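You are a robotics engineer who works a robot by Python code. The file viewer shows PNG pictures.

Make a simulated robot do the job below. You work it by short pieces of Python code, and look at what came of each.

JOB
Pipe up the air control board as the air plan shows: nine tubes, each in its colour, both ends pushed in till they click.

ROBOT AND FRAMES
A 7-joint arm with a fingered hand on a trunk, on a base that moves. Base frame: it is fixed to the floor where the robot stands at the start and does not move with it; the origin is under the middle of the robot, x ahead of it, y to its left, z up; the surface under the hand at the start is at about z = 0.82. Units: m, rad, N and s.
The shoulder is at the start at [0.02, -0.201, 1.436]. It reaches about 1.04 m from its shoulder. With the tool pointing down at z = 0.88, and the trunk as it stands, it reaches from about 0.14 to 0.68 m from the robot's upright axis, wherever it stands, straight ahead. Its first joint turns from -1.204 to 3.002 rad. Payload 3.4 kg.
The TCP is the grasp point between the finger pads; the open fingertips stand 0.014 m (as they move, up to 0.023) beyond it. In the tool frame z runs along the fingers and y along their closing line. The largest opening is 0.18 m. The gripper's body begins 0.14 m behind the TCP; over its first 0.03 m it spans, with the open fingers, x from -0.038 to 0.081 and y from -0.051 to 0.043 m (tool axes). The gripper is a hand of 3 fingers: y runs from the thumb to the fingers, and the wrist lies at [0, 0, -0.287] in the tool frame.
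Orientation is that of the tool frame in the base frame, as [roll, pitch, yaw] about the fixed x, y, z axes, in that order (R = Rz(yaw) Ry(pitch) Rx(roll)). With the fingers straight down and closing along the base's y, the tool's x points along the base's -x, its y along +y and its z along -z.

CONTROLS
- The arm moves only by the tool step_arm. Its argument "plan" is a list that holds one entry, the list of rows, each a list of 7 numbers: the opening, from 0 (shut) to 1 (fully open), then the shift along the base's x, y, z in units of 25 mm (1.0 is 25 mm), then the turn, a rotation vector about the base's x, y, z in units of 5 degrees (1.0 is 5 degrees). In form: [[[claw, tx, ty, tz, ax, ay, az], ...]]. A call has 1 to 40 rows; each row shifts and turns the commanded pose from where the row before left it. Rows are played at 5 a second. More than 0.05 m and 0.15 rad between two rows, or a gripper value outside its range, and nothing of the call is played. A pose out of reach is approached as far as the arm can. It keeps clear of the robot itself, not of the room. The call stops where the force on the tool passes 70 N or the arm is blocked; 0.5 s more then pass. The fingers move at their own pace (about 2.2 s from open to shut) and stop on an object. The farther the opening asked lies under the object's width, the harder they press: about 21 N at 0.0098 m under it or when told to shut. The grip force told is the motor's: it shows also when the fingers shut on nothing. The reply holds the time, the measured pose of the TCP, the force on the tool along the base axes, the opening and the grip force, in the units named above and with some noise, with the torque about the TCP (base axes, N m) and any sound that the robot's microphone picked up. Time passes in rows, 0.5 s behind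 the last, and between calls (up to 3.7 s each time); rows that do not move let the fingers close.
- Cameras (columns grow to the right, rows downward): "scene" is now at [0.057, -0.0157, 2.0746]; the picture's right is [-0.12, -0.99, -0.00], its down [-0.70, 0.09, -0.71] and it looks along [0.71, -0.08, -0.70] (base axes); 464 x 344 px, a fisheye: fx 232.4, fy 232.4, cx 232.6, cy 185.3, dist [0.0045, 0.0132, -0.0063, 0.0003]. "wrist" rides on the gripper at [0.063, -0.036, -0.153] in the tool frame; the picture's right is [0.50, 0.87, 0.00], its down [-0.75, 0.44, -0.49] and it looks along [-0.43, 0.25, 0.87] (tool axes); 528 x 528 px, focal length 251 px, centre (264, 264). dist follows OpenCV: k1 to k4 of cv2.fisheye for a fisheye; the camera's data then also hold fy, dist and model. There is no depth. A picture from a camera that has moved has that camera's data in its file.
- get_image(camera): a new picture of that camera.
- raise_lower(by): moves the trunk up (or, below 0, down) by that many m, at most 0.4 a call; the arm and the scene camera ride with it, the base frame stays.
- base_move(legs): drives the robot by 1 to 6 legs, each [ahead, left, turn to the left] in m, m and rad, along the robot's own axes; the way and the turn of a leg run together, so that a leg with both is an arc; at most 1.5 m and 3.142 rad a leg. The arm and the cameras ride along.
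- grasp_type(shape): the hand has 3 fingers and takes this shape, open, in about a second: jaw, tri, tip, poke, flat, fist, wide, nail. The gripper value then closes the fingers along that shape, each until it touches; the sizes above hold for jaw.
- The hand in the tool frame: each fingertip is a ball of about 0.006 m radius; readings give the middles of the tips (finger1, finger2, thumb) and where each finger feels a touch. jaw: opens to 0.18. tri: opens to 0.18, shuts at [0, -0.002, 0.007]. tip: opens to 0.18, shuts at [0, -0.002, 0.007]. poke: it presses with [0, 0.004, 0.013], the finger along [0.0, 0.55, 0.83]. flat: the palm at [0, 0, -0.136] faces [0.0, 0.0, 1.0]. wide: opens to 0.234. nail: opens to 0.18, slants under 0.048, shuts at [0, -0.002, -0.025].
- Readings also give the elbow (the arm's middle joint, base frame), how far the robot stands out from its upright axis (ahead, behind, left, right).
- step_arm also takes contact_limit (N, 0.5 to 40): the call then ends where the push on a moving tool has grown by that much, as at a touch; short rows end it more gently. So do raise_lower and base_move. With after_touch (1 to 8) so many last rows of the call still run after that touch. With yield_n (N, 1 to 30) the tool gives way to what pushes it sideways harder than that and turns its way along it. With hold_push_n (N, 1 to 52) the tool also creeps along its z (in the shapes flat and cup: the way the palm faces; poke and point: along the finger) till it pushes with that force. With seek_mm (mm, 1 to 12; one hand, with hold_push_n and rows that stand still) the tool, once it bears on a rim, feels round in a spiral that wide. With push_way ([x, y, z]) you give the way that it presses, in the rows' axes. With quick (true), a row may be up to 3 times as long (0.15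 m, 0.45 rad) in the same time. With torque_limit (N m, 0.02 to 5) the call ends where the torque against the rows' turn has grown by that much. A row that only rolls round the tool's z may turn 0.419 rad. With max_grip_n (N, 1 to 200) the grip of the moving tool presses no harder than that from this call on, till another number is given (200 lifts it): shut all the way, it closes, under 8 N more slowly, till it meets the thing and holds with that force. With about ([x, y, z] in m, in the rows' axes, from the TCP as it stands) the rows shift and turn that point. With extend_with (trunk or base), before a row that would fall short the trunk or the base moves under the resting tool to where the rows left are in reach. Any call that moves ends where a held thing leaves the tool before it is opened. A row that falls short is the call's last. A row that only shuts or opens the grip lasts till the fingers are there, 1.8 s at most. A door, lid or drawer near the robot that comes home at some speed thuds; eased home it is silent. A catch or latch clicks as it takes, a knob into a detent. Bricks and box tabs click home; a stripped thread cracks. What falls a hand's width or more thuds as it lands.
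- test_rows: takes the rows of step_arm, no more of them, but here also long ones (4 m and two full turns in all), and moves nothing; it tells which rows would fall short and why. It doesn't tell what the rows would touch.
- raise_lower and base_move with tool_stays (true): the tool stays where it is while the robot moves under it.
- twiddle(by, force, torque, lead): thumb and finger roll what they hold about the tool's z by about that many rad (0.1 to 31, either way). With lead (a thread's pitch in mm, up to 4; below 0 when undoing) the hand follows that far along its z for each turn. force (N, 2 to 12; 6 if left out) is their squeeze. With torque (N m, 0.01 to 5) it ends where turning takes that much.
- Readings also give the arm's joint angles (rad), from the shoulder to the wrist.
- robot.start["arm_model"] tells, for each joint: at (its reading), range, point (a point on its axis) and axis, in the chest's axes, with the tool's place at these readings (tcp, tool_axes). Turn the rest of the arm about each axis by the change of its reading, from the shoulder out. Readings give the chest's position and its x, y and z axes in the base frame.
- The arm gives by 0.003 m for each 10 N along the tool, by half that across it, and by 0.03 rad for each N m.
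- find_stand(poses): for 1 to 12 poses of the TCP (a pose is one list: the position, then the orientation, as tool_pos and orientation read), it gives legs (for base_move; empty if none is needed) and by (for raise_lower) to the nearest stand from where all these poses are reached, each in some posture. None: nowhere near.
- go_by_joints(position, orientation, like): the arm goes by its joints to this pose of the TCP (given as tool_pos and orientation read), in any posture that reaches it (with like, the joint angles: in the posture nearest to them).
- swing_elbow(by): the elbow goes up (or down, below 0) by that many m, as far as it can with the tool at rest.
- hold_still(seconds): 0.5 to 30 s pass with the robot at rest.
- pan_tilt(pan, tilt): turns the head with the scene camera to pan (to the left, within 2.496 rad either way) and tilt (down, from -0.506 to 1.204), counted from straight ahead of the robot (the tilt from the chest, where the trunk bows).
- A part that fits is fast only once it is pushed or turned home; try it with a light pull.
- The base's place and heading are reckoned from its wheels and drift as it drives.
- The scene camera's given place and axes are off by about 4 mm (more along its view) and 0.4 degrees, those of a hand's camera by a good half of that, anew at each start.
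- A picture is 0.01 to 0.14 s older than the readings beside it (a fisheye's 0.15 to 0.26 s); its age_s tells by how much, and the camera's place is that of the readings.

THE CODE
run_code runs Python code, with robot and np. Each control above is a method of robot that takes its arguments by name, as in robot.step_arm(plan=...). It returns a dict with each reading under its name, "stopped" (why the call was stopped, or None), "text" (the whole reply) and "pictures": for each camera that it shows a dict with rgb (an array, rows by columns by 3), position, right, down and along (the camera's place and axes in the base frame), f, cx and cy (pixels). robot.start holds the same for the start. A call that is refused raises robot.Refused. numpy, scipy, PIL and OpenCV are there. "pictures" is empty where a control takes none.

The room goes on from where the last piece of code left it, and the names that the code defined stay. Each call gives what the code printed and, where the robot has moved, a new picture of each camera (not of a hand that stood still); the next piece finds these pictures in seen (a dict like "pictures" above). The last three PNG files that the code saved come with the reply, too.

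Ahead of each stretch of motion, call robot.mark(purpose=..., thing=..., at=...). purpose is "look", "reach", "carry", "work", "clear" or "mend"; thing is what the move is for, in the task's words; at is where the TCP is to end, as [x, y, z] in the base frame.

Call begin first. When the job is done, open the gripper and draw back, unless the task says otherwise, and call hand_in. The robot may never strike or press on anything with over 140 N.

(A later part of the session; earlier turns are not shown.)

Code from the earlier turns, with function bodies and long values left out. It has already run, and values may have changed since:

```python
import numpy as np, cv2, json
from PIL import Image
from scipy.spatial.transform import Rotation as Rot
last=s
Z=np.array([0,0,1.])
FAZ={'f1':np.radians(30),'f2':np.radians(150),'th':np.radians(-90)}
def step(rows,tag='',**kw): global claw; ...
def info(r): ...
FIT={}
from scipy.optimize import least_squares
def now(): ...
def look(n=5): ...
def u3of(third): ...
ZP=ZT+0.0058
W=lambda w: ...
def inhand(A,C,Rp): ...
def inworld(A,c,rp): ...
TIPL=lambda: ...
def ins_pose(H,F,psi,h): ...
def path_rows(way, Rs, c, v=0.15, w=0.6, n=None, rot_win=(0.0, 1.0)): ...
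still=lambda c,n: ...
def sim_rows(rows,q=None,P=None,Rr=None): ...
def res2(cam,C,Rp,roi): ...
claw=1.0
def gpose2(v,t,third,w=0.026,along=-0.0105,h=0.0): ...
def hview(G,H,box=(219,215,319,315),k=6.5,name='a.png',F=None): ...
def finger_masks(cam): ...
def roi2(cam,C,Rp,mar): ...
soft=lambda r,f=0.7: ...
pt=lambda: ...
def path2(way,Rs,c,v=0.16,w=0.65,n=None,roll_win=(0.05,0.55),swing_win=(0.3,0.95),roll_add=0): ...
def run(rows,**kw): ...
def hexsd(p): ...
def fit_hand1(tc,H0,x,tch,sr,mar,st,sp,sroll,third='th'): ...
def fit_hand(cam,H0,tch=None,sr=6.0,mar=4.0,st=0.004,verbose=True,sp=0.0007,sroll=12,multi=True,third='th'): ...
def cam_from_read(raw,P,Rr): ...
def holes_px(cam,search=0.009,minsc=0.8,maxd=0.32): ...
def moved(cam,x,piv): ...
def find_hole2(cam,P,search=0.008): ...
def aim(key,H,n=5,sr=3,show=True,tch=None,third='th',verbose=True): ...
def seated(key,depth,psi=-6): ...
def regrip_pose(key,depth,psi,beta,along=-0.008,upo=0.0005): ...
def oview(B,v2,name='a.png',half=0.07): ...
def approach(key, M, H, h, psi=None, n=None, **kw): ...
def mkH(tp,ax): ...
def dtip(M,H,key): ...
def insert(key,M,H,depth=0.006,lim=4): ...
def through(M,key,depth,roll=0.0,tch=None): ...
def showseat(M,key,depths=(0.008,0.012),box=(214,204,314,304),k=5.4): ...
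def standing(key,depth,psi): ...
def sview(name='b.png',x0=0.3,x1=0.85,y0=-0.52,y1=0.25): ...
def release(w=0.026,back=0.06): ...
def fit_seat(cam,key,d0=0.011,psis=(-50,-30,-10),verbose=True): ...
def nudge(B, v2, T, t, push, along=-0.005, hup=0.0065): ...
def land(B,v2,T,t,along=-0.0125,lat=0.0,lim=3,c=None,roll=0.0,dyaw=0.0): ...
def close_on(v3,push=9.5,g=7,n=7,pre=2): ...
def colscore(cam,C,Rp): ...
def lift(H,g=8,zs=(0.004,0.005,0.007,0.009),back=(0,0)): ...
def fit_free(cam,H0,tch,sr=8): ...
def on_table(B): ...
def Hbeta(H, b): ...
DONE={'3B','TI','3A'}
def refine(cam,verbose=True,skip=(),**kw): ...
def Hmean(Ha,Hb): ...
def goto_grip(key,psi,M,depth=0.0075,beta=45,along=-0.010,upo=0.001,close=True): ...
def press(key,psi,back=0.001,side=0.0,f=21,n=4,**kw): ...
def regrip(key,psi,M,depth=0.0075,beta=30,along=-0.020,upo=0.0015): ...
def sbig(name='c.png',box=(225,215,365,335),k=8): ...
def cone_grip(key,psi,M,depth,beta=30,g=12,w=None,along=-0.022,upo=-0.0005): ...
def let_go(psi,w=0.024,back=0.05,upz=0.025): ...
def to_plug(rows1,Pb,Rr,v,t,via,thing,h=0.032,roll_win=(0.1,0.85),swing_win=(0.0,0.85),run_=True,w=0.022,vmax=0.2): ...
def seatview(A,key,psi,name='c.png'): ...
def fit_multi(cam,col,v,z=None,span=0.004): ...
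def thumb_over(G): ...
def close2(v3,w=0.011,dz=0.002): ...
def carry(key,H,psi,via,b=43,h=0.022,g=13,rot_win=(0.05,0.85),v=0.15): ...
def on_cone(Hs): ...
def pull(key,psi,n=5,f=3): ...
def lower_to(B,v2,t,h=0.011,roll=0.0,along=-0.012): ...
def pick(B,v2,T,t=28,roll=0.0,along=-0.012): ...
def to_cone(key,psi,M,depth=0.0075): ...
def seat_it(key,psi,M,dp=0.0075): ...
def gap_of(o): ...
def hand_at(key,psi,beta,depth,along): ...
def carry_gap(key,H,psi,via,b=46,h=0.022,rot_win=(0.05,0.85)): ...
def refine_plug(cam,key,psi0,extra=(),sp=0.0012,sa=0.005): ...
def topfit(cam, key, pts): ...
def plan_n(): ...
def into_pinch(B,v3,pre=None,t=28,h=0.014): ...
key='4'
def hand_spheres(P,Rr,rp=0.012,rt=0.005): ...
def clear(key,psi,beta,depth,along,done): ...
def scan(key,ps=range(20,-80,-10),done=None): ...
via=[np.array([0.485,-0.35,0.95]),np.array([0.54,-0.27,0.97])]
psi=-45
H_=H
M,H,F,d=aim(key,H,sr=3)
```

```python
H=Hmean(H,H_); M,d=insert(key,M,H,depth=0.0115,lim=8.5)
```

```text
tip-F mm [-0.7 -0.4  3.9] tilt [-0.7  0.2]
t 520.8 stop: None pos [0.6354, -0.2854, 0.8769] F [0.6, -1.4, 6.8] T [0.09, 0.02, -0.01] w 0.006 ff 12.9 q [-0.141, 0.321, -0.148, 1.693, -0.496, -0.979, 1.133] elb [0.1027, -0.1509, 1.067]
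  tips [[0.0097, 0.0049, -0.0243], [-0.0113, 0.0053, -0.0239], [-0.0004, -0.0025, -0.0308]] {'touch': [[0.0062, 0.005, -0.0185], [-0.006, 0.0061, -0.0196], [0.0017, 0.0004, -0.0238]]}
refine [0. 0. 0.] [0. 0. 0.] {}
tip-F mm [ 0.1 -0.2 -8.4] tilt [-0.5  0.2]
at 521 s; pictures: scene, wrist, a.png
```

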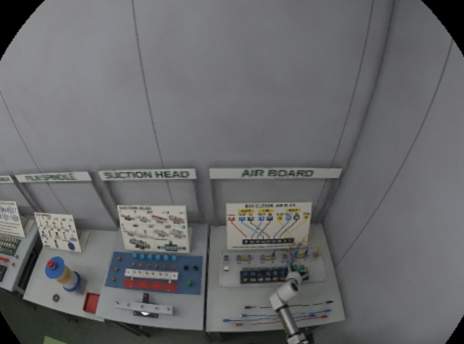

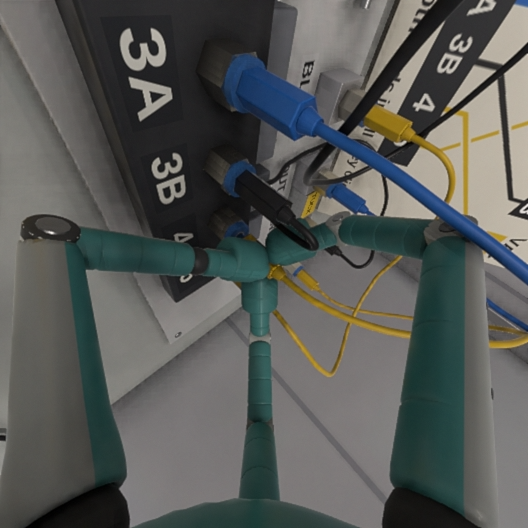

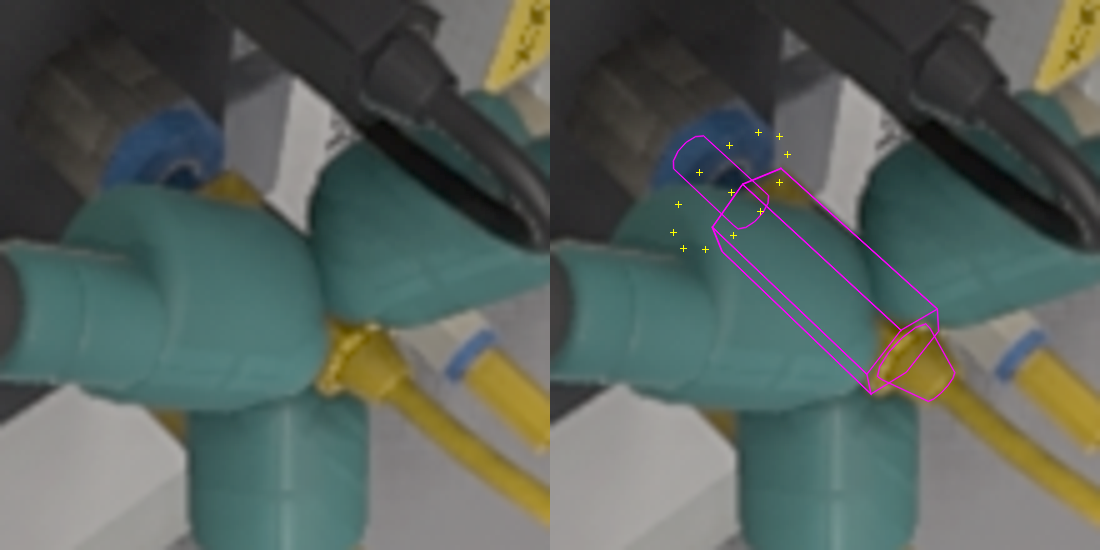

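```python
M,dp=to_cone(key,psi,M)
PS={}
def refine_by(cam,keys):
    for k in keys:
        if k not in PS:
            dp_,pz=fit_seat(cam,k,0.0119,psis=(-50,-30,-10),verbose=False); PS[k]=np.degrees(np.arctan2(-pz[1][1,2],-pz[1][0,2]))
    piv=cam['tool'][0]-cam['tool'][1][:,2]*0.1; n=len(keys); x=np.r_[np.zeros(6),[PS[k] for k in keys]]; sc=np.array([1e-3]*3+[0.005]*3+[5]*n)
    for it in range(3):
        c0=moved(cam,x[:6],piv); c0['fm']=finger_masks(cam); rois=[roi2(c0,*seated(k,0.0119,x[6+i]),4.0) for i,k in enumerate(keys)]
        def fn(w):
            y=x+w*sc; c=moved(cam,y[:6],piv); return np.concatenate([soft(res2(c,*seated(k,0.0119,y[6+i]),rois[i]))*0.2 for i,k in enumerate(keys)]+[y[:3]/0.0012,y[3:6]/0.005])
        o=least_squares(fn,np.zeros(6+n),max_nfev=20); x=x+o.x*sc
    for i,k in enumerate(keys): PS[k]=x[6+i]
    print('refine_by',np.round(1000*x[:3],1),np.round(np.degrees(x[3:6]),2),np.round(x[6:])); return moved(cam,x[:6],piv)
M=refine_by(M,['3B','BLOW']); dp,pz=fit_seat(M,key,0.0075,psis=(psi-20,psi,psi+20)); hview(M,inhand(M,*pz),box=(204,200,314,310),k=5,F=FIT[key],name='b.png')
Hs=inhand(M,*seated(key,0.0075,psi)); print(np.round(1000*(np.array(last['fingertips'])-Hs[0])@Hs[1],1).tolist())
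```

```text
min wall gap elbow 0.264 wrist 0.283 err 0.0000 min|q6| 0.98 end q [ 0.09  0.34 -0.1   1.72 -0.06 -1.45  0.91] elb [ 0.18 -0.16  1.07]
t 522.6 stop: None pos [0.6302, -0.2818, 0.8854] F [0.5, 0.7, 0.5] T [-0.02, 0.01, -0.03] w 0.0186 ff 0.0 q [0.051, 0.34, -0.101, 1.752, -0.075, -1.442, 0.927] elb [0.1676, -0.1572, 1.0714]
  tips [[0.0133, 0.0084, -0.0252], [-0.0138, 0.0078, -0.0253], [0.0001, -0.0158, -0.0247]] {}
refine [0. 0. 0.] [0. 0. 0.] {}
tips in plug frame [[-24.0, -12.1, -1.8], [-23.8, 15.0, -1.2], [-11.5, 1.1, 18.9]]
  touches in plug frame []
left [ 0.9  0.8 -0.2]
4 depth 3.7 mm psi -34 tilt [-7.2 -1.9] e 0.60
refine_by [0.  1.5 1.7] [ 0.03 -0.08  0.25] [-14. -38.]
4 depth 4.2 mm psi -35 tilt [-6.4 -0.9] e 0.61
[[-25.7, -13.4, -0.7], [-25.5, 13.7, -0.2], [-13.1, -0.2, 19.9]]
at 523 s; pictures: scene, wrist, a.png, b.png
```

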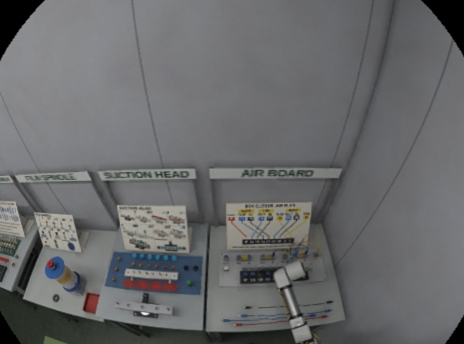

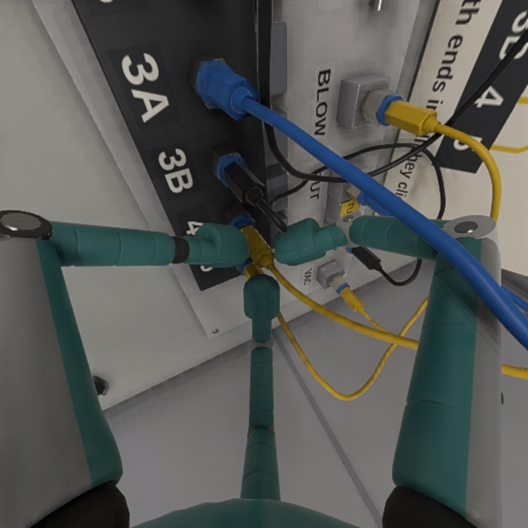

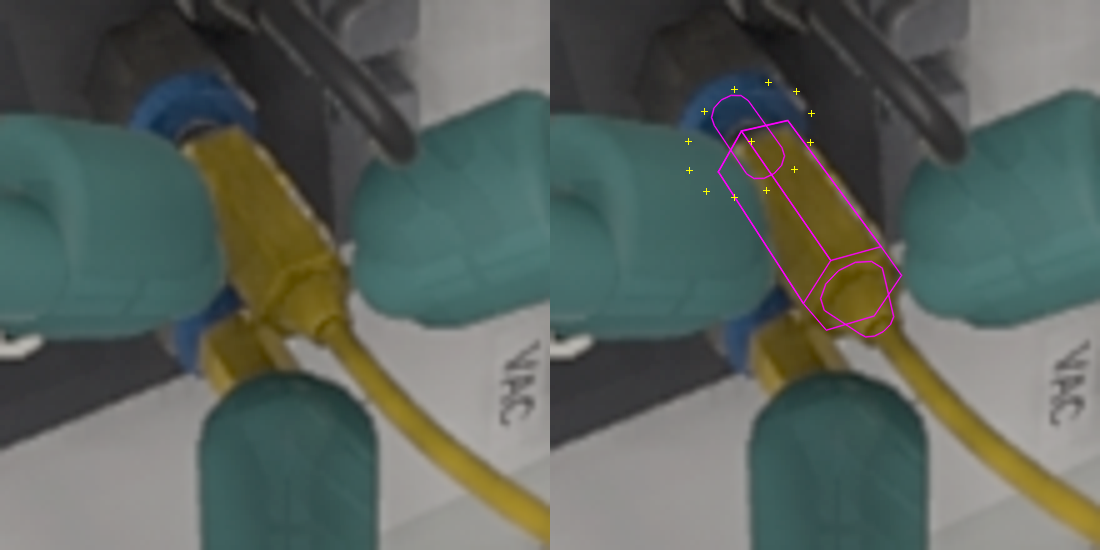

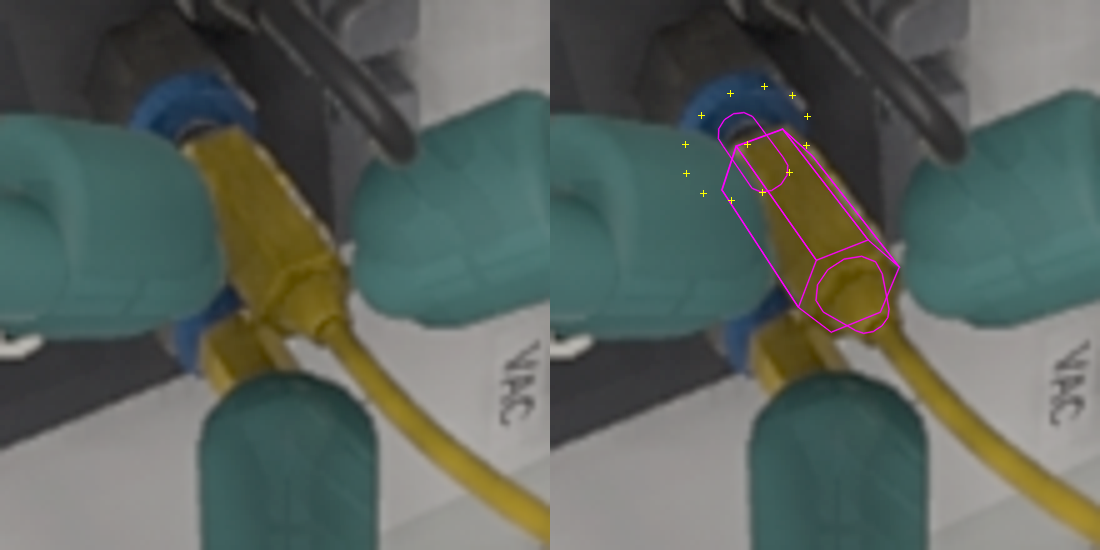

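```python
M,heard=seat_it(key,psi,M,dp=0.0064); print(heard)
```

```text
t 524.6 stop: None pos [0.6307, -0.2832, 0.8853] F [0.3, 1.0, 1.5] T [0.0, 0.0, 0.02] w 0.0014 ff 11.6 q [0.054, 0.346, -0.103, 1.751, -0.072, -1.442, 0.929] elb [0.1675, -0.1614, 1.0747]
  tips [[0.0078, 0.0045, -0.0251], [-0.0081, 0.0044, -0.0254], [-0.0002, -0.0012, -0.0282]] {'mean force': [0.0, 0.09, 1.76], 'touch': [[0.0029, 0.0042, -0.0193], [-0.0025, 0.0049, -0.0207], [-0.0002, 0.0001, -0.0215]]}
refine [0. 0. 0.] [0. 0. 0.] {}
tips in plug frame [[-22.8, -7.7, 1.5], [-23.0, 8.2, 1.7], [-22.6, 0.3, 7.9]]
  touches in plug frame [[-17.6, -2.8, -1.2], [-19.2, 2.6, -1.1], [-17.5, 0.3, 3.4]]
finger sep 15.9 along -22.9 ok True
pair lateral 0.2 up 1.6
t 526.2 stop: None pos [0.6309, -0.2815, 0.8764] F [-1.1, -1.2, 18.2] T [0.06, 0.06, -0.01] w 0.0029 ff 11.8 q [0.051, 0.339, -0.106, 1.721, -0.082, -1.405, 0.935] elb [0.1698, -0.1598, 1.0713]
  tips [[0.0075, 0.0051, -0.0251], [-0.0074, 0.0064, -0.0264], [0.0001, 0.0004, -0.0294]] {'mean force': [-0.35, -0.28, 13.37], 'touch': [[0.0034, 0.0062, -0.0204], [-0.0027, 0.0061, -0.0197], [0.0, 0.002, -0.0241]], 'heard': 'snap'}
side force along heading -0.0, across -0.4
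refine [0. 0. 0.] [0. 0. 0.] {}
tips in plug frame [[-20.0, -8.1, 0.0], [-21.7, 6.8, -0.5], [-21.3, -0.6, 6.2]]
  touches in plug frame [[-16.5, -4.0, -3.3], [-15.8, 2.1, -3.6], [-17.5, -0.6, 2.2]]
snap
at 526 s; pictures: scene, wrist, a.png
```

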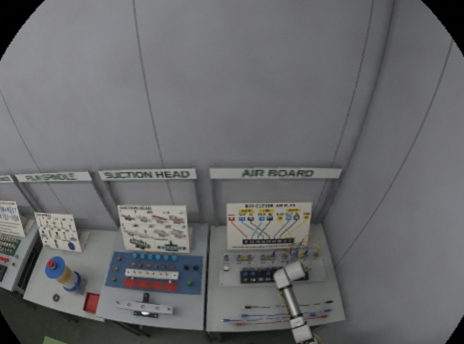

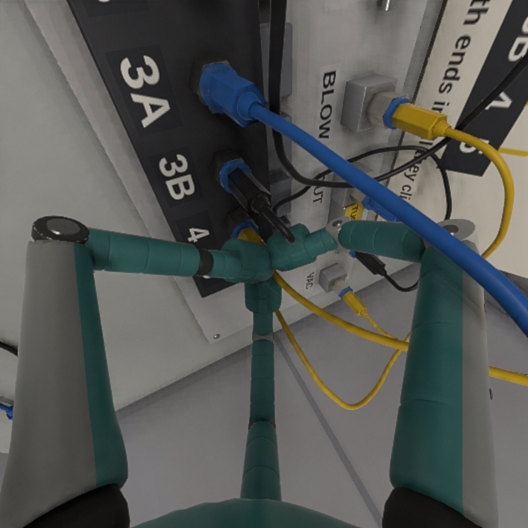

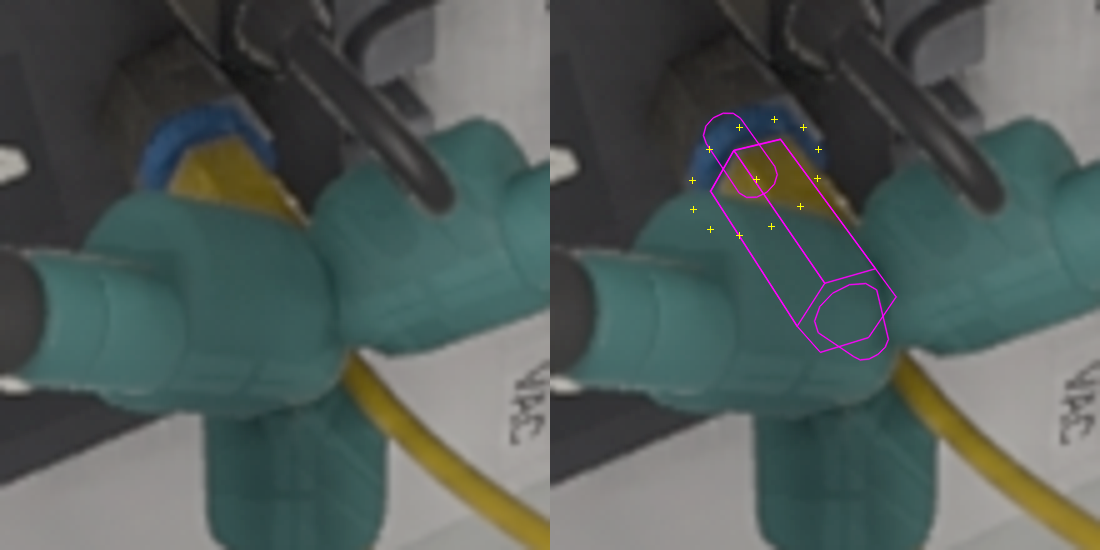

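```python
def let_go2(dxy=(-0.065,0.015),upz=0.065,w=0.024):
    P,Rr=now(); Fz=last['ft_force'][2]; un=max(Fz,0)*0.00042; Pb=P+np.array([dxy[0],dxy[1],upz]); robot.mark(purpose='clear',thing='let go of the seated plug',at=Pb.tolist())
    return ([[claw,0,0,un/0.025,0,0,0]] if un>0.002 else [])+still(W(w),1)+path_rows([P,P+np.array([dxy[0]*0.08,dxy[1]*0.08,upz*0.75]),Pb],[Rr,Rr],W(w),n=5)
M,Hs=pull(key,psi,n=4)
r=step(let_go2()); info(r)
A=refine(look(5),minsc=0.7); seatview(A,key,psi); S=sview()
Image.fromarray(cv2.resize(A['rgb'],None,fx=2,fy=2,interpolation=cv2.INTER_CUBIC)).save('a.png')
```

```text
t 527.6 stop: None pos [0.6299, -0.2836, 0.8864] F [-0.8, 0.2, -0.4] T [-0.03, -0.02, 0.01] w 0.0001 ff 8.8 q [0.051, 0.339, -0.101, 1.754, -0.077, -1.443, 0.925] elb [0.1698, -0.1579, 1.0707]
  tips [[0.0058, 0.0022, -0.0249], [-0.0064, 0.0019, -0.0249], [0.0012, -0.0016, -0.0268]] {'mean force': [0.18, -0.31, 4.19]}
refine [0. 0. 0.] [0. 0. 0.] {}
tips in plug frame [[-27.0, -5.6, 3.3], [-26.9, 6.6, 3.5], [-26.8, -0.9, 7.5]]
  touches in plug frame []
t 530.1 stop: None pos [0.564, -0.2657, 0.9535] F [-0.7, 0.1, -0.5] T [0.04, -0.02, 0.02] w 0.0237 ff 0.0 q [-0.077, 0.333, -0.042, 2.082, -0.084, -1.649, 0.888] elb [0.1218, -0.159, 1.0691]
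  tips [[0.0153, 0.0092, -0.0256], [-0.0158, 0.0086, -0.0251], [0.0, -0.0179, -0.0249]] {}
refine [0. 0. 0.] [0. 0. 0.] {}
4 depth 9.2 mm psi -46 tilt [-2.7 -0.8] e 0.57
at 530 s; pictures: scene, wrist, c.png, b.png, a.png
```

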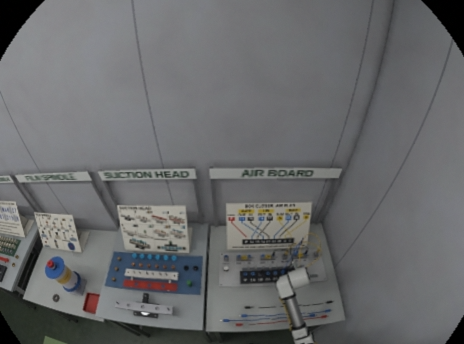

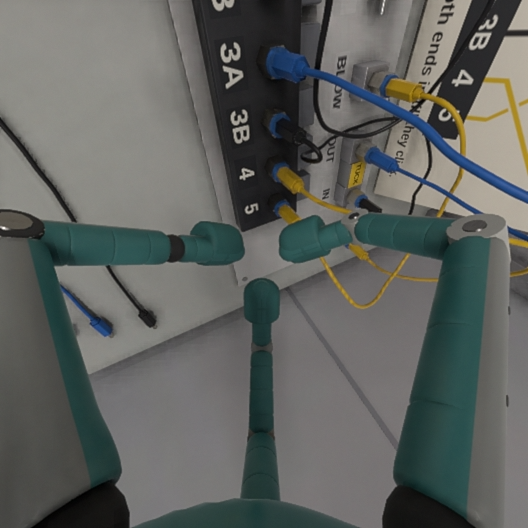

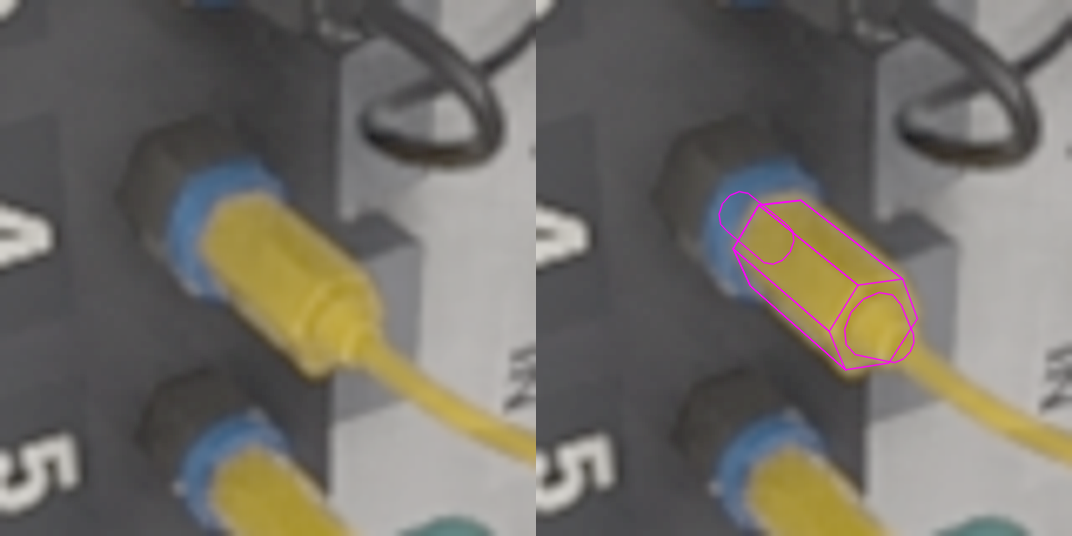

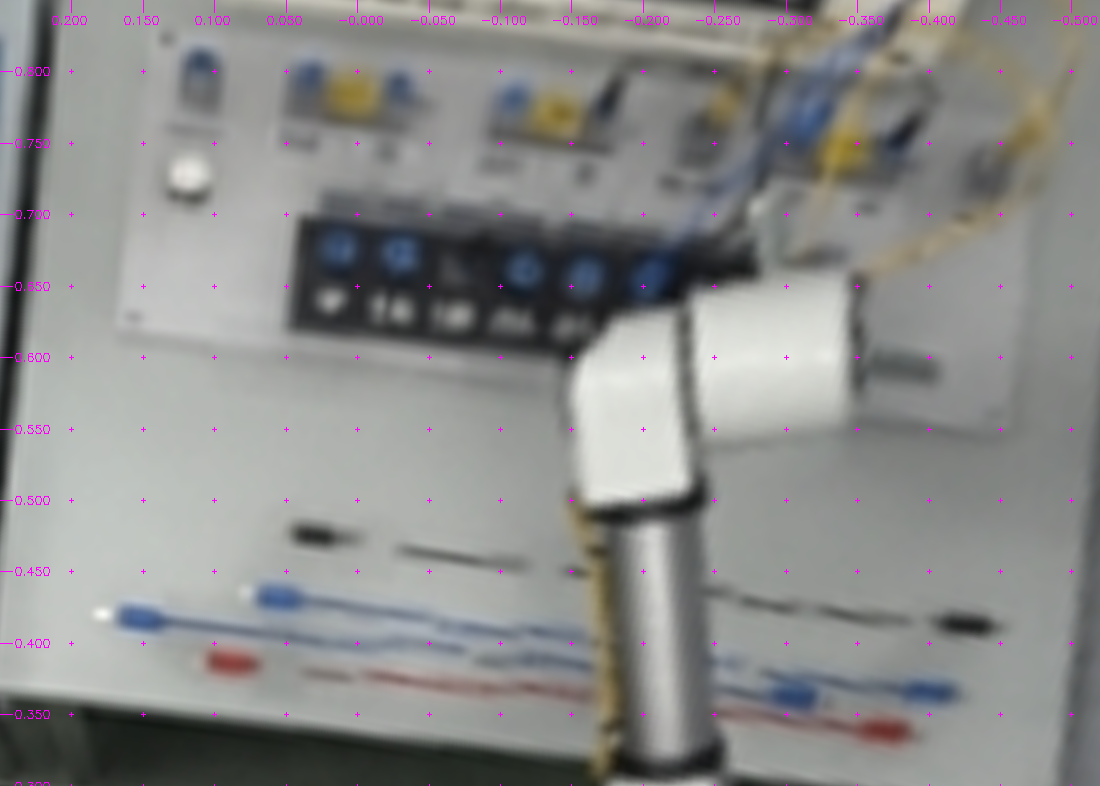

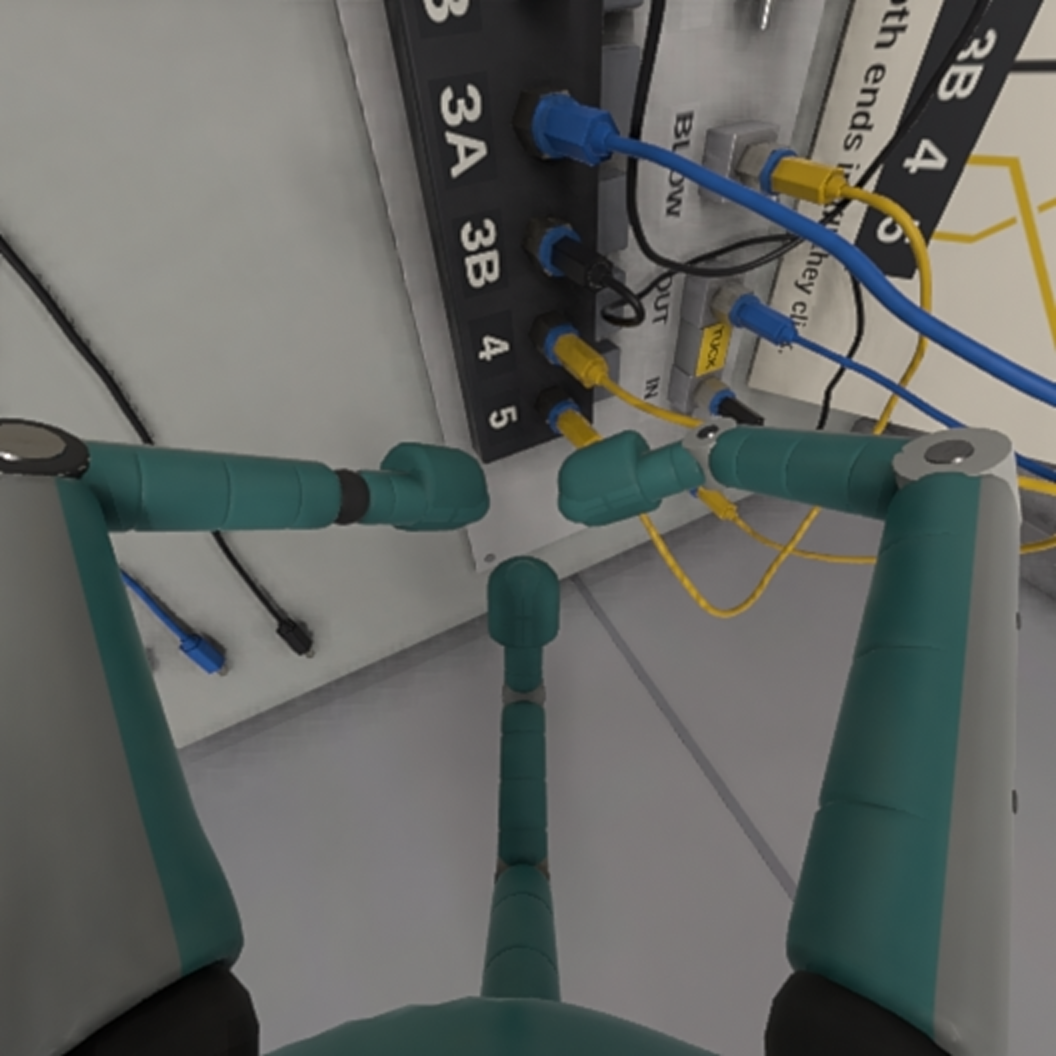

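```python
A=refine_by(A,['3A','3B','BLOW']); fit_seat(A,'4',0.0115,psis=(-65,-45,-25))
COL='black'
Pb,Rr=now(); v=np.array([0.475,0.029,np.radians(82),ZP])
Pg,Rg=gpose2(v,28,'th',0.022,along=-0.0125,h=0.032); via=[np.array([0.47,-0.20,0.97])]
rows2=path2([Pb]+via+[Pg+[0,0,0.06],Pg],[Rr,Rg],W(0.022),v=0.2,w=0.7,roll_win=(0.1,0.85),swing_win=(0.1,0.85)); g=gap_of(sim_rows(rows2)); print(g)
if g>0.04: A,B,v2,T=to_plug([],Pb,Rr,v,28,via,'left plug of the last black tube',swing_win=(0.1,0.85))
```

```text
refine_by [-0.2  0.1  0. ] [0.07 0.16 0.09] [-28. -24. -38.]
4 depth 10.6 mm psi -46 tilt [-2.1 -0.6] e 0.57
min wall gap elbow 0.264 wrist 0.302 err 0.0018 min|q6| 1.65 end q [-0.08 -0.18  0.14  1.97  0.33 -1.86  1.64] elb [0.12 0.03 1.05]
0.2644588906226472
0 16
min wall gap elbow 0.264 wrist 0.302 err 0.0018 min|q6| 1.65 end q [-0.08 -0.18  0.14  1.97  0.33 -1.86  1.64] elb [0.12 0.03 1.05]
every row is in reach
t 533.8 stop: None pos [0.4758, 0.0325, 0.841] F [0.6, -0.4, 0.4] T [-0.01, -0.01, -0.01] w 0.0222 ff 0.1 q [-0.115, -0.066, 0.061, 2.004, 0.443, -1.831, 1.768] elb [0.1076, -0.0094, 1.0505]
  tips [[0.0151, 0.0093, -0.0247], [-0.0149, 0.009, -0.025], [-0.0004, -0.017, -0.0251]] {}
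plug [0.4743 0.0301] 82.1 e 0.57 tips(al,lat,up) mm [[-14.4, -16.4, 33.4], [-14.3, 13.6, 34.0], [8.6, -1.0, 46.2]]
at 534 s; pictures: scene, wrist, b.png, a.png
```

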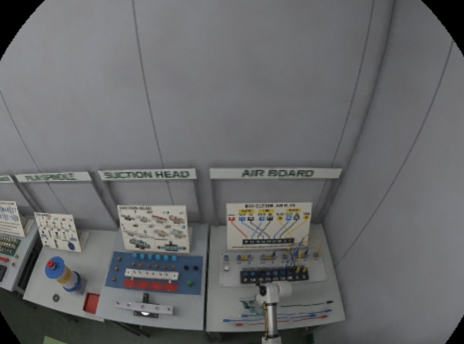

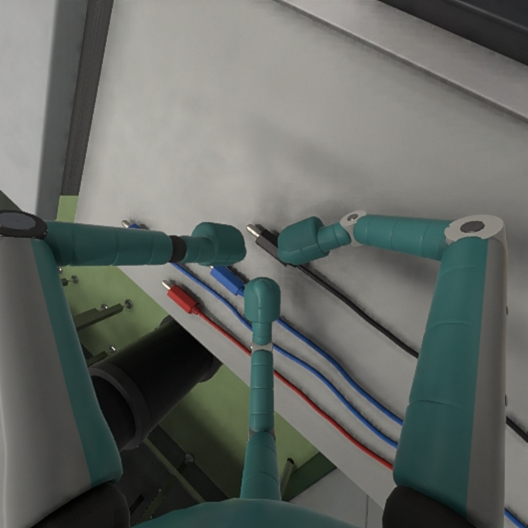

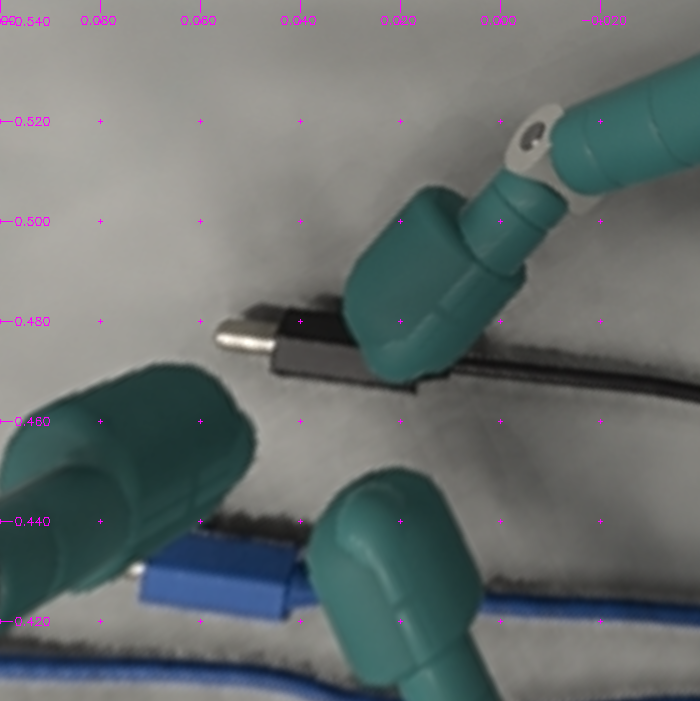

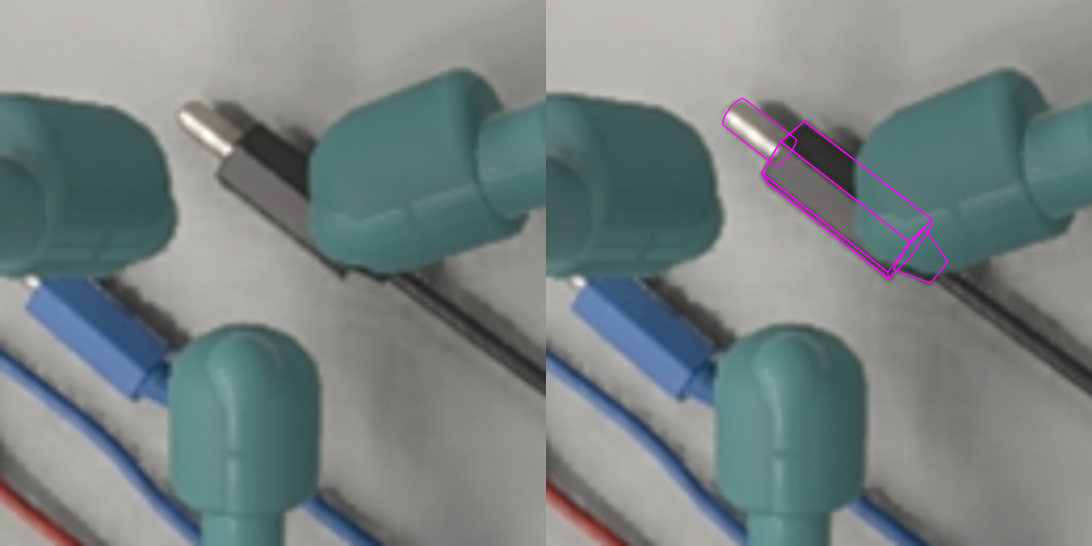

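```python
G,H,v4,T4=pick(B,v2,T,28)
```

```text
t 536.4 stop: stopped in row 11: the force on the tool changed by as much as was asked; the commanded pose now lies on the row's line, as far along as the tool got pos [0.4747, 0.0365, 0.8109] F [0.1, -0.5, 0.7] T [-0.03, 0.04, 0.01] w 0.0218 ff 0.0 q [-0.131, -0.068, 0.058, 1.929, 0.433, -1.744, 1.728] elb [0.1016, -0.01, 1.0485]
  tips [[0.0151, 0.0093, -0.0247], [-0.0149, 0.0079, -0.0247], [-0.0004, -0.017, -0.0251]] {'stopped in row 11': "the force on the tool changed by as much as was asked; the commanded pose now lies on the row's line, as far along as the tool got"}
plug [0.4741 0.0303] 82.7 e 0.49 tips(al,lat,up) mm [[-12.2, -15.8, 3.2], [-10.6, 14.2, 3.9], [11.0, -0.6, 16.0]]
plug [0.4741 0.0303] 82.7 e 0.49 tips(al,lat,up) mm [[-12.2, -15.8, 3.2], [-10.6, 14.2, 3.9], [11.0, -0.6, 16.0]]
t 537.5 stop: None pos [0.4754, 0.0359, 0.8101] F [-0.3, -1.3, 6.2] T [0.01, 0.1, 0.02] w 0.0154 ff 8.7 q [-0.129, -0.066, 0.058, 1.923, 0.435, -1.74, 1.726] elb [0.1001, -0.0116, 1.0494]
  tips [[0.0106, 0.0056, -0.0251], [-0.0116, 0.0064, -0.0255], [0.0003, -0.0106, -0.0279]] {'mean force': [-0.31, 0.17, 6.8], 'touch': [[0.0062, 0.0067, -0.0209], [-0.0062, 0.0065, -0.0217], [-0.0007, -0.0096, -0.0201]]}
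  tips [[-9.3, -11.1, 4.8], [-10.0, 11.2, 4.7], [3.7, -0.9, 14.9]] touch [[-8.3, -6.7, 0.5], [-8.4, 5.7, 1.3], [6.5, 0.1, 7.5]]
thumb touch above fingers mm [7.  6.2]
at 537 s; pictures: scene, wrist, a.png
```

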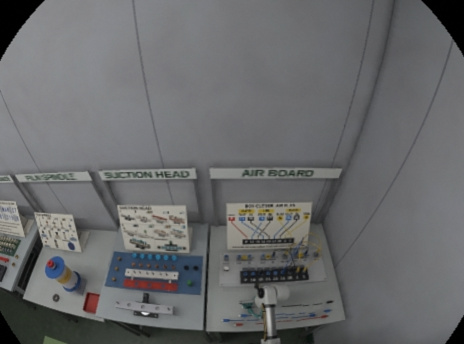

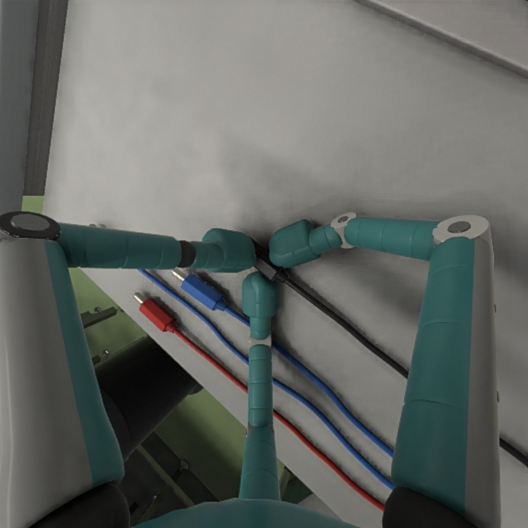

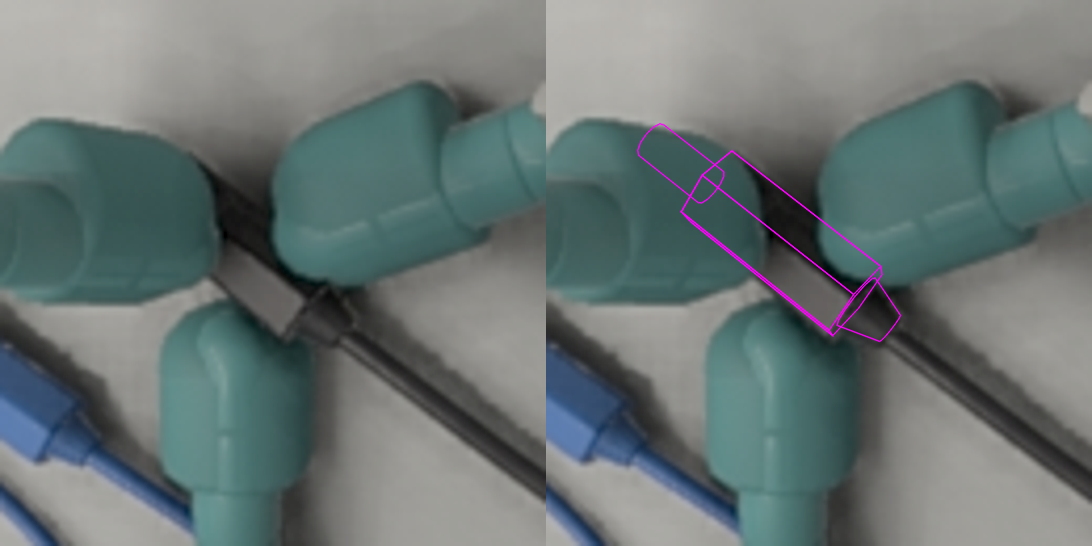

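```python
key='GI'
robot.mark(purpose='carry',thing='black plug to GATE IN',at=(FIT[key]+[0,0,0.02]).tolist())
G,H=lift(H,g=9,zs=(0.004,0.007,0.010,0.013,0.014),back=(0.004,0.0))
scan('GI',range(0,-80,-10))
def tract(key,H,psi,via,R0,b=48,L=0.462):
    Hp=Hbeta(H,b); Pi,Ri=ins_pose(Hp,FIT[key],psi,0.022); P,Rr=now(); rows=path_rows([P]+via+[Pi+[0,0,0.07],Pi],[Rr,Ri],0,n=80,rot_win=(0.05,0.85)); R=np.array(R0,float); out=[]
    for i,r_ in enumerate(rows):
        P=P+np.array(r_[1:4])*0.025; Rr=Rot.from_rotvec(np.radians(np.array(r_[4:])*5)).as_matrix()@Rr; C,Rp=inworld(dict(tool=(P,Rr)),*Hp)
        e=C-Rp[:,0]*0.045; Dm=np.sqrt((L-0.05)**2-(e[2]-ZP)**2); d=e[:2]-R; n=np.linalg.norm(d)
        if n>Dm: R=R+d/n*(n-Dm); yaw=np.degrees(np.arctan2(-d[1],-d[0]))
        if i%10==9: out.append(np.round(P,3).tolist())
    print(out); print('free plug ->',np.round(R,3),'edge gap %.3f'%(0.605+(R[1]-0.05)*0.118-R[0]),'yaw',round(np.degrees(np.arctan2(-d[1],-d[0]))))
for via in ([np.array([0.50,0.04,0.97]),np.array([0.68,0.03,0.98])],[np.array([0.50,0.12,0.96]),np.array([0.66,0.14,0.98])],[np.array([0.49,0.19,0.94]),np.array([0.66,0.19,0.98])]):
    tract(key,H,-45,via,(0.413,-0.425))
```

```text
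t 539.1 stop: None pos [0.48, 0.0355, 0.8552] F [-0.5, -0.5, -0.1] T [-0.03, -0.02, 0.0] w 0.0098 ff 9.4 q [-0.103, -0.077, 0.063, 2.03, 0.436, -1.861, 1.775] elb [0.1123, -0.0059, 1.0481]
  tips [[0.0113, 0.0037, -0.0257], [-0.0112, 0.0042, -0.0249], [0.0002, -0.0062, -0.0299]] {'touch': [[0.0055, 0.0061, -0.0199], [-0.0063, 0.0049, -0.0199], [0.0002, -0.0054, -0.0224]]}
shift [ 0.2 -0.8  1. ] rot [ 5.2 -6.1 -9. ] e 0.44 axis [ 0.151 -0.915  0.375] beta 67.9 tip [  4.1 -24.6  -7.6] touch [[-6.6, -6.3, 0.2], [-7.2, 5.5, -0.3], [2.2, 0.9, 6.3]]
0   0.3 1A/th    tube  28.0 1B/th    |  32.0 1B/th    tube  32.5 1B/th   
-10   6.9 1A/th    tube  47.9 1B/th    |  36.5 1A/th    tube  49.3 1B/th   
-20   1.6 P/th     tube  56.6 1B/f2    |  34.6 P/th     tube  66.9 1B/th   
-30   7.6 P/th     tube  56.3 1B/f2    |  36.8 P/th     tube  78.6 1B/f2   
-40  21.7 P/th     tube  54.2 1B/f2    |  39.3 GO/th    tube  71.3 1B/f2   
-50  26.9 GO/th    tube  53.9 1B/f2    |  32.0 GO/th    tube  65.6 1B/f2   
-60  19.5 GO/th    tube  57.4 1B/f2    |  24.5 GO/th    tube  62.7 1B/f2   
-70  10.0 GO/th    tube  64.2 1B/f2    |  17.7 GO/th    tube  62.9 1B/f2   
[[0.491, 0.037, 0.887], [0.521, 0.036, 0.921], [0.568, 0.03, 0.946], [0.625, 0.02, 0.961], [0.682, 0.006, 0.964], [0.733, -0.011, 0.957], [0.768, -0.027, 0.934], [0.778, -0.032, 0.905]]
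free plug -> [ 0.482 -0.273] edge gap 0.084 yaw -139
[[0.49, 0.058, 0.883], [0.518, 0.082, 0.916], [0.569, 0.093, 0.944], [0.631, 0.081, 0.96], [0.689, 0.051, 0.962], [0.735, 0.015, 0.954], [0.767, -0.019, 0.934], [0.778, -0.032, 0.905]]
free plug -> [ 0.469 -0.242] edge gap 0.101 yaw -144
[[0.486, 0.07, 0.876], [0.509, 0.112, 0.905], [0.562, 0.135, 0.935], [0.629, 0.118, 0.954], [0.689, 0.077, 0.959], [0.735, 0.029, 0.953], [0.766, -0.013, 0.935], [0.778, -0.032, 0.905]]
free plug -> [ 0.463 -0.22 ] edge gap 0.110 yaw -147
at 539 s; pictures: scene, wrist, a.png
```

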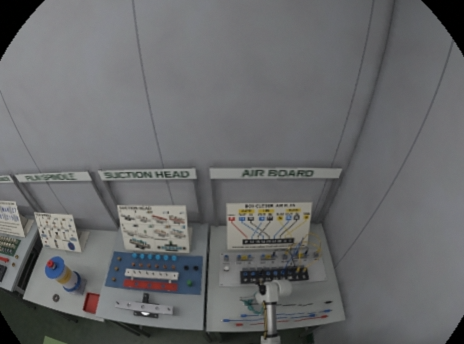

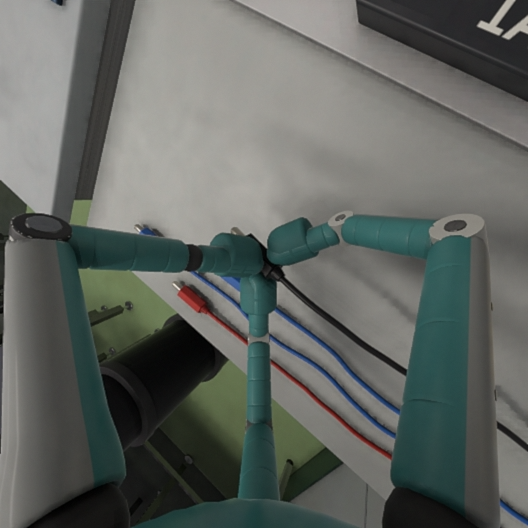

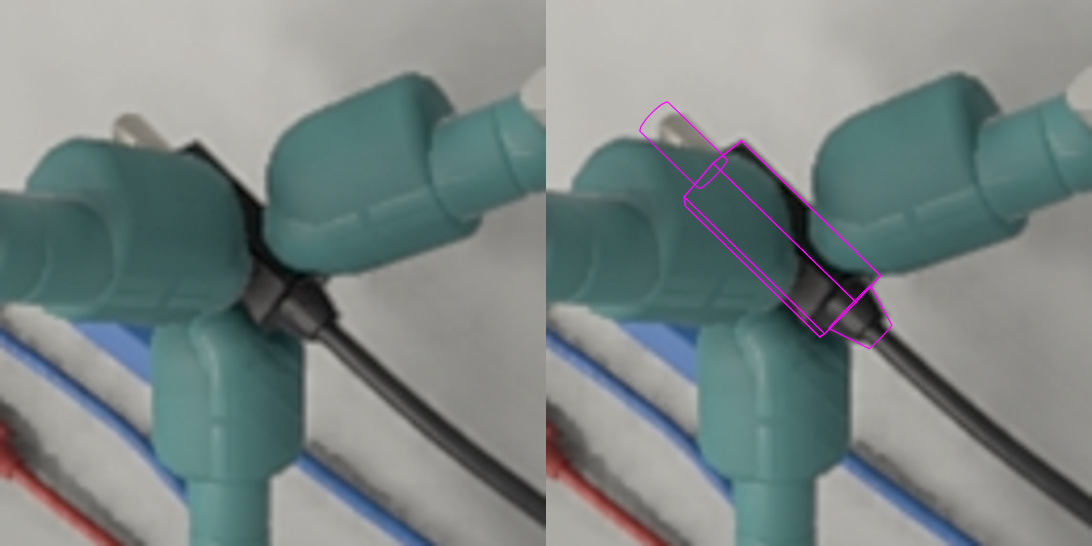

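```python
def Hstd(ax=(0.02,-0.80,0.60),tp=(0.0005,-0.0217,-0.002)):
    ax=np.array(ax)/np.linalg.norm(ax); top=np.array([0,-0.6,-0.8]); top=top-ax*(top@ax); top/=np.linalg.norm(top)
    return np.array(tp)-ax*TIPL(),np.stack([ax,np.cross(top,ax),top],1)
H=fit_hand(G,Hstd(),sr=3,multi=False); hview(G,H,box=(204,200,334,330),k=4.2,name='b.png')
psi=-47; via=[np.array([0.50,0.045,0.98]),np.array([0.68,0.035,1.0])]
if 45<np.degrees(np.arccos(H[1][2,0]))<58 and carry_gap(key,H,psi,via)>0.04: M,H=carry(key,H,psi,via,b=49)
```

```text
shift [ 0.4 -0.2 -0.5] rot [ 4.   1.1 -0.2] e 0.44 axis [ 0.023 -0.788  0.616] beta 52.0 tip [  0.7 -21.4  -0.9] touch [[-7.3, -5.6, -1.6], [-6.7, 6.2, -1.7], [0.1, 0.4, 7.1]]
min wall gap elbow 0.303 wrist 0.360 err 0.0006 min|q6| 1.51 end q [ 0.67  0.32 -1.2   1.31 -0.04 -1.51  1.76] elb [ 0.36 -0.12  1.15]
23 [ 0.78  -0.033  0.905]
min wall gap elbow 0.304 wrist 0.360 err 0.0009 min|q6| 1.51 end q [ 0.67  0.31 -1.24  1.29 -0.09 -1.51  1.79] elb [ 0.36 -0.12  1.15]
every row is in reach
t 544.4 stop: None pos [0.7786, -0.0327, 0.9016] F [-0.2, 0.8, 0.0] T [-0.01, -0.01, 0.02] w 0.0073 ff 12.6 q [0.606, 0.286, -1.136, 1.3, -0.185, -1.511, 1.74] elb [0.345, -0.1153, 1.1323]
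  tips [[0.0113, 0.0037, -0.0257], [-0.0103, 0.0034, -0.0239], [0.0, -0.0038, -0.0292]] {'touch': [[0.0062, 0.0053, -0.0191], [-0.0058, 0.0043, -0.0188], [0.0005, -0.0023, -0.0228]]}
refine [0.7 2.  1.1] [-0.13  0.05 -0.13] {'2B': [0.0, 0.1], 'GO': [0.2, -0.4], 'GI': [-0.1, 0.1]}
shift [ 0.8 -1.  -0.8] rot [-0.6  4.2 -6.1] e 0.45 axis [ 0.124 -0.694  0.709] beta 44.9 tip [  4.3 -18.9   3. ] touch [[-6.3, -6.0, -1.4], [-6.9, 6.0, -1.7], [-4.3, 0.4, 6.2]]
tip-F mm [ 4.6  2.3 20. ] axis tilt deg [7.8 1.2]
at 544 s; pictures: scene, wrist, b.png, a.png
```

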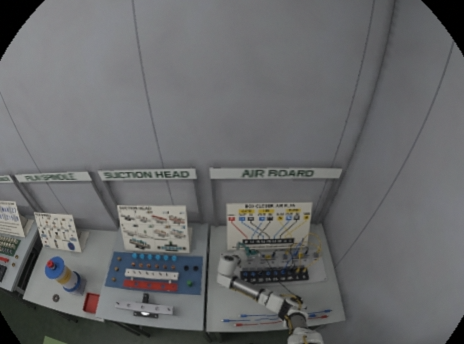

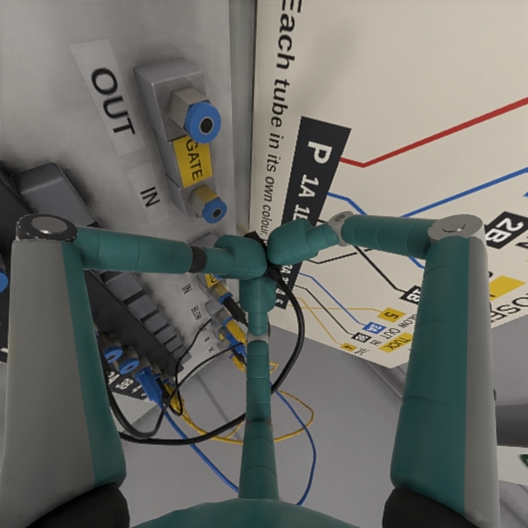

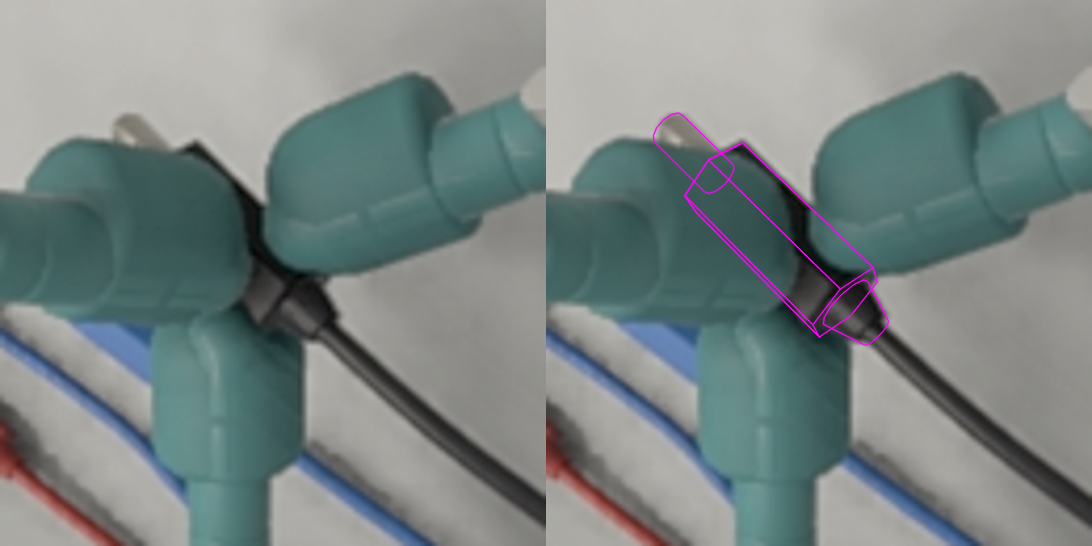

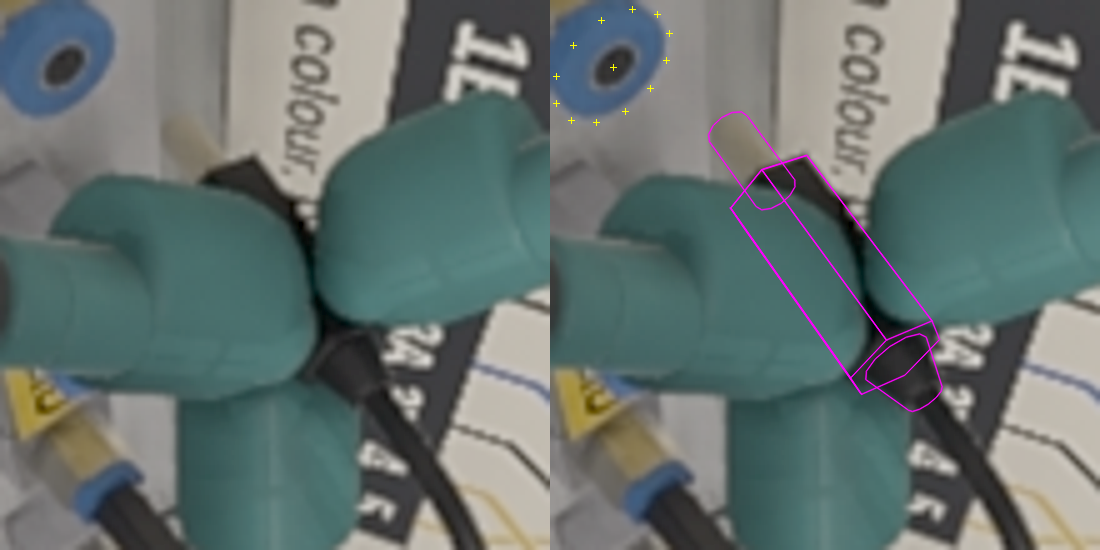

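```python
r=approach(key,M,H,0.004); H_=H; M,H,F,d=aim(key,H,sr=3); d_=dtip(M,H_,key)
```

```text
t 545.5 stop: None pos [0.7764, -0.0356, 0.8868] F [-0.2, -0.3, 0.4] T [-0.02, -0.01, 0.0] w 0.0073 ff 12.8 q [0.644, 0.237, -1.124, 1.21, -0.087, -1.543, 1.625] elb [0.3609, -0.0974, 1.1381]
  tips [[0.0113, 0.0037, -0.0257], [-0.0103, 0.0034, -0.0239], [0.0, -0.0038, -0.0292]] {'touch': [[0.0061, 0.0058, -0.0191], [-0.0056, 0.0043, -0.0187], [0.0, -0.0024, -0.0223]]}
refine [1.2 1.1 1.4] [-0.02 -0.07  0.02] {'2A': [-0.4, 0.3], '2B': [0.4, -0.1], 'GO': [0.3, -0.1]}
shift [ 0.4  0.2 -0.5] rot [-0.7  2.7  1.7] e 0.54 axis [ 0.092 -0.663  0.743] beta 42.0 tip [  3.3 -18.    4.5] touch [[-7.2, -6.0, -1.7], [-7.0, 5.8, -1.5], [-4.7, 0.9, 6.2]]
tip-F mm [ 0.4 -0.6  4.1] axis tilt deg [ 0.4 -3.3]
tip-F mm [-0.1  1.3  4.5] tilt [-0.3 -0.2]
at 545 s; pictures: scene, wrist, a.png
```

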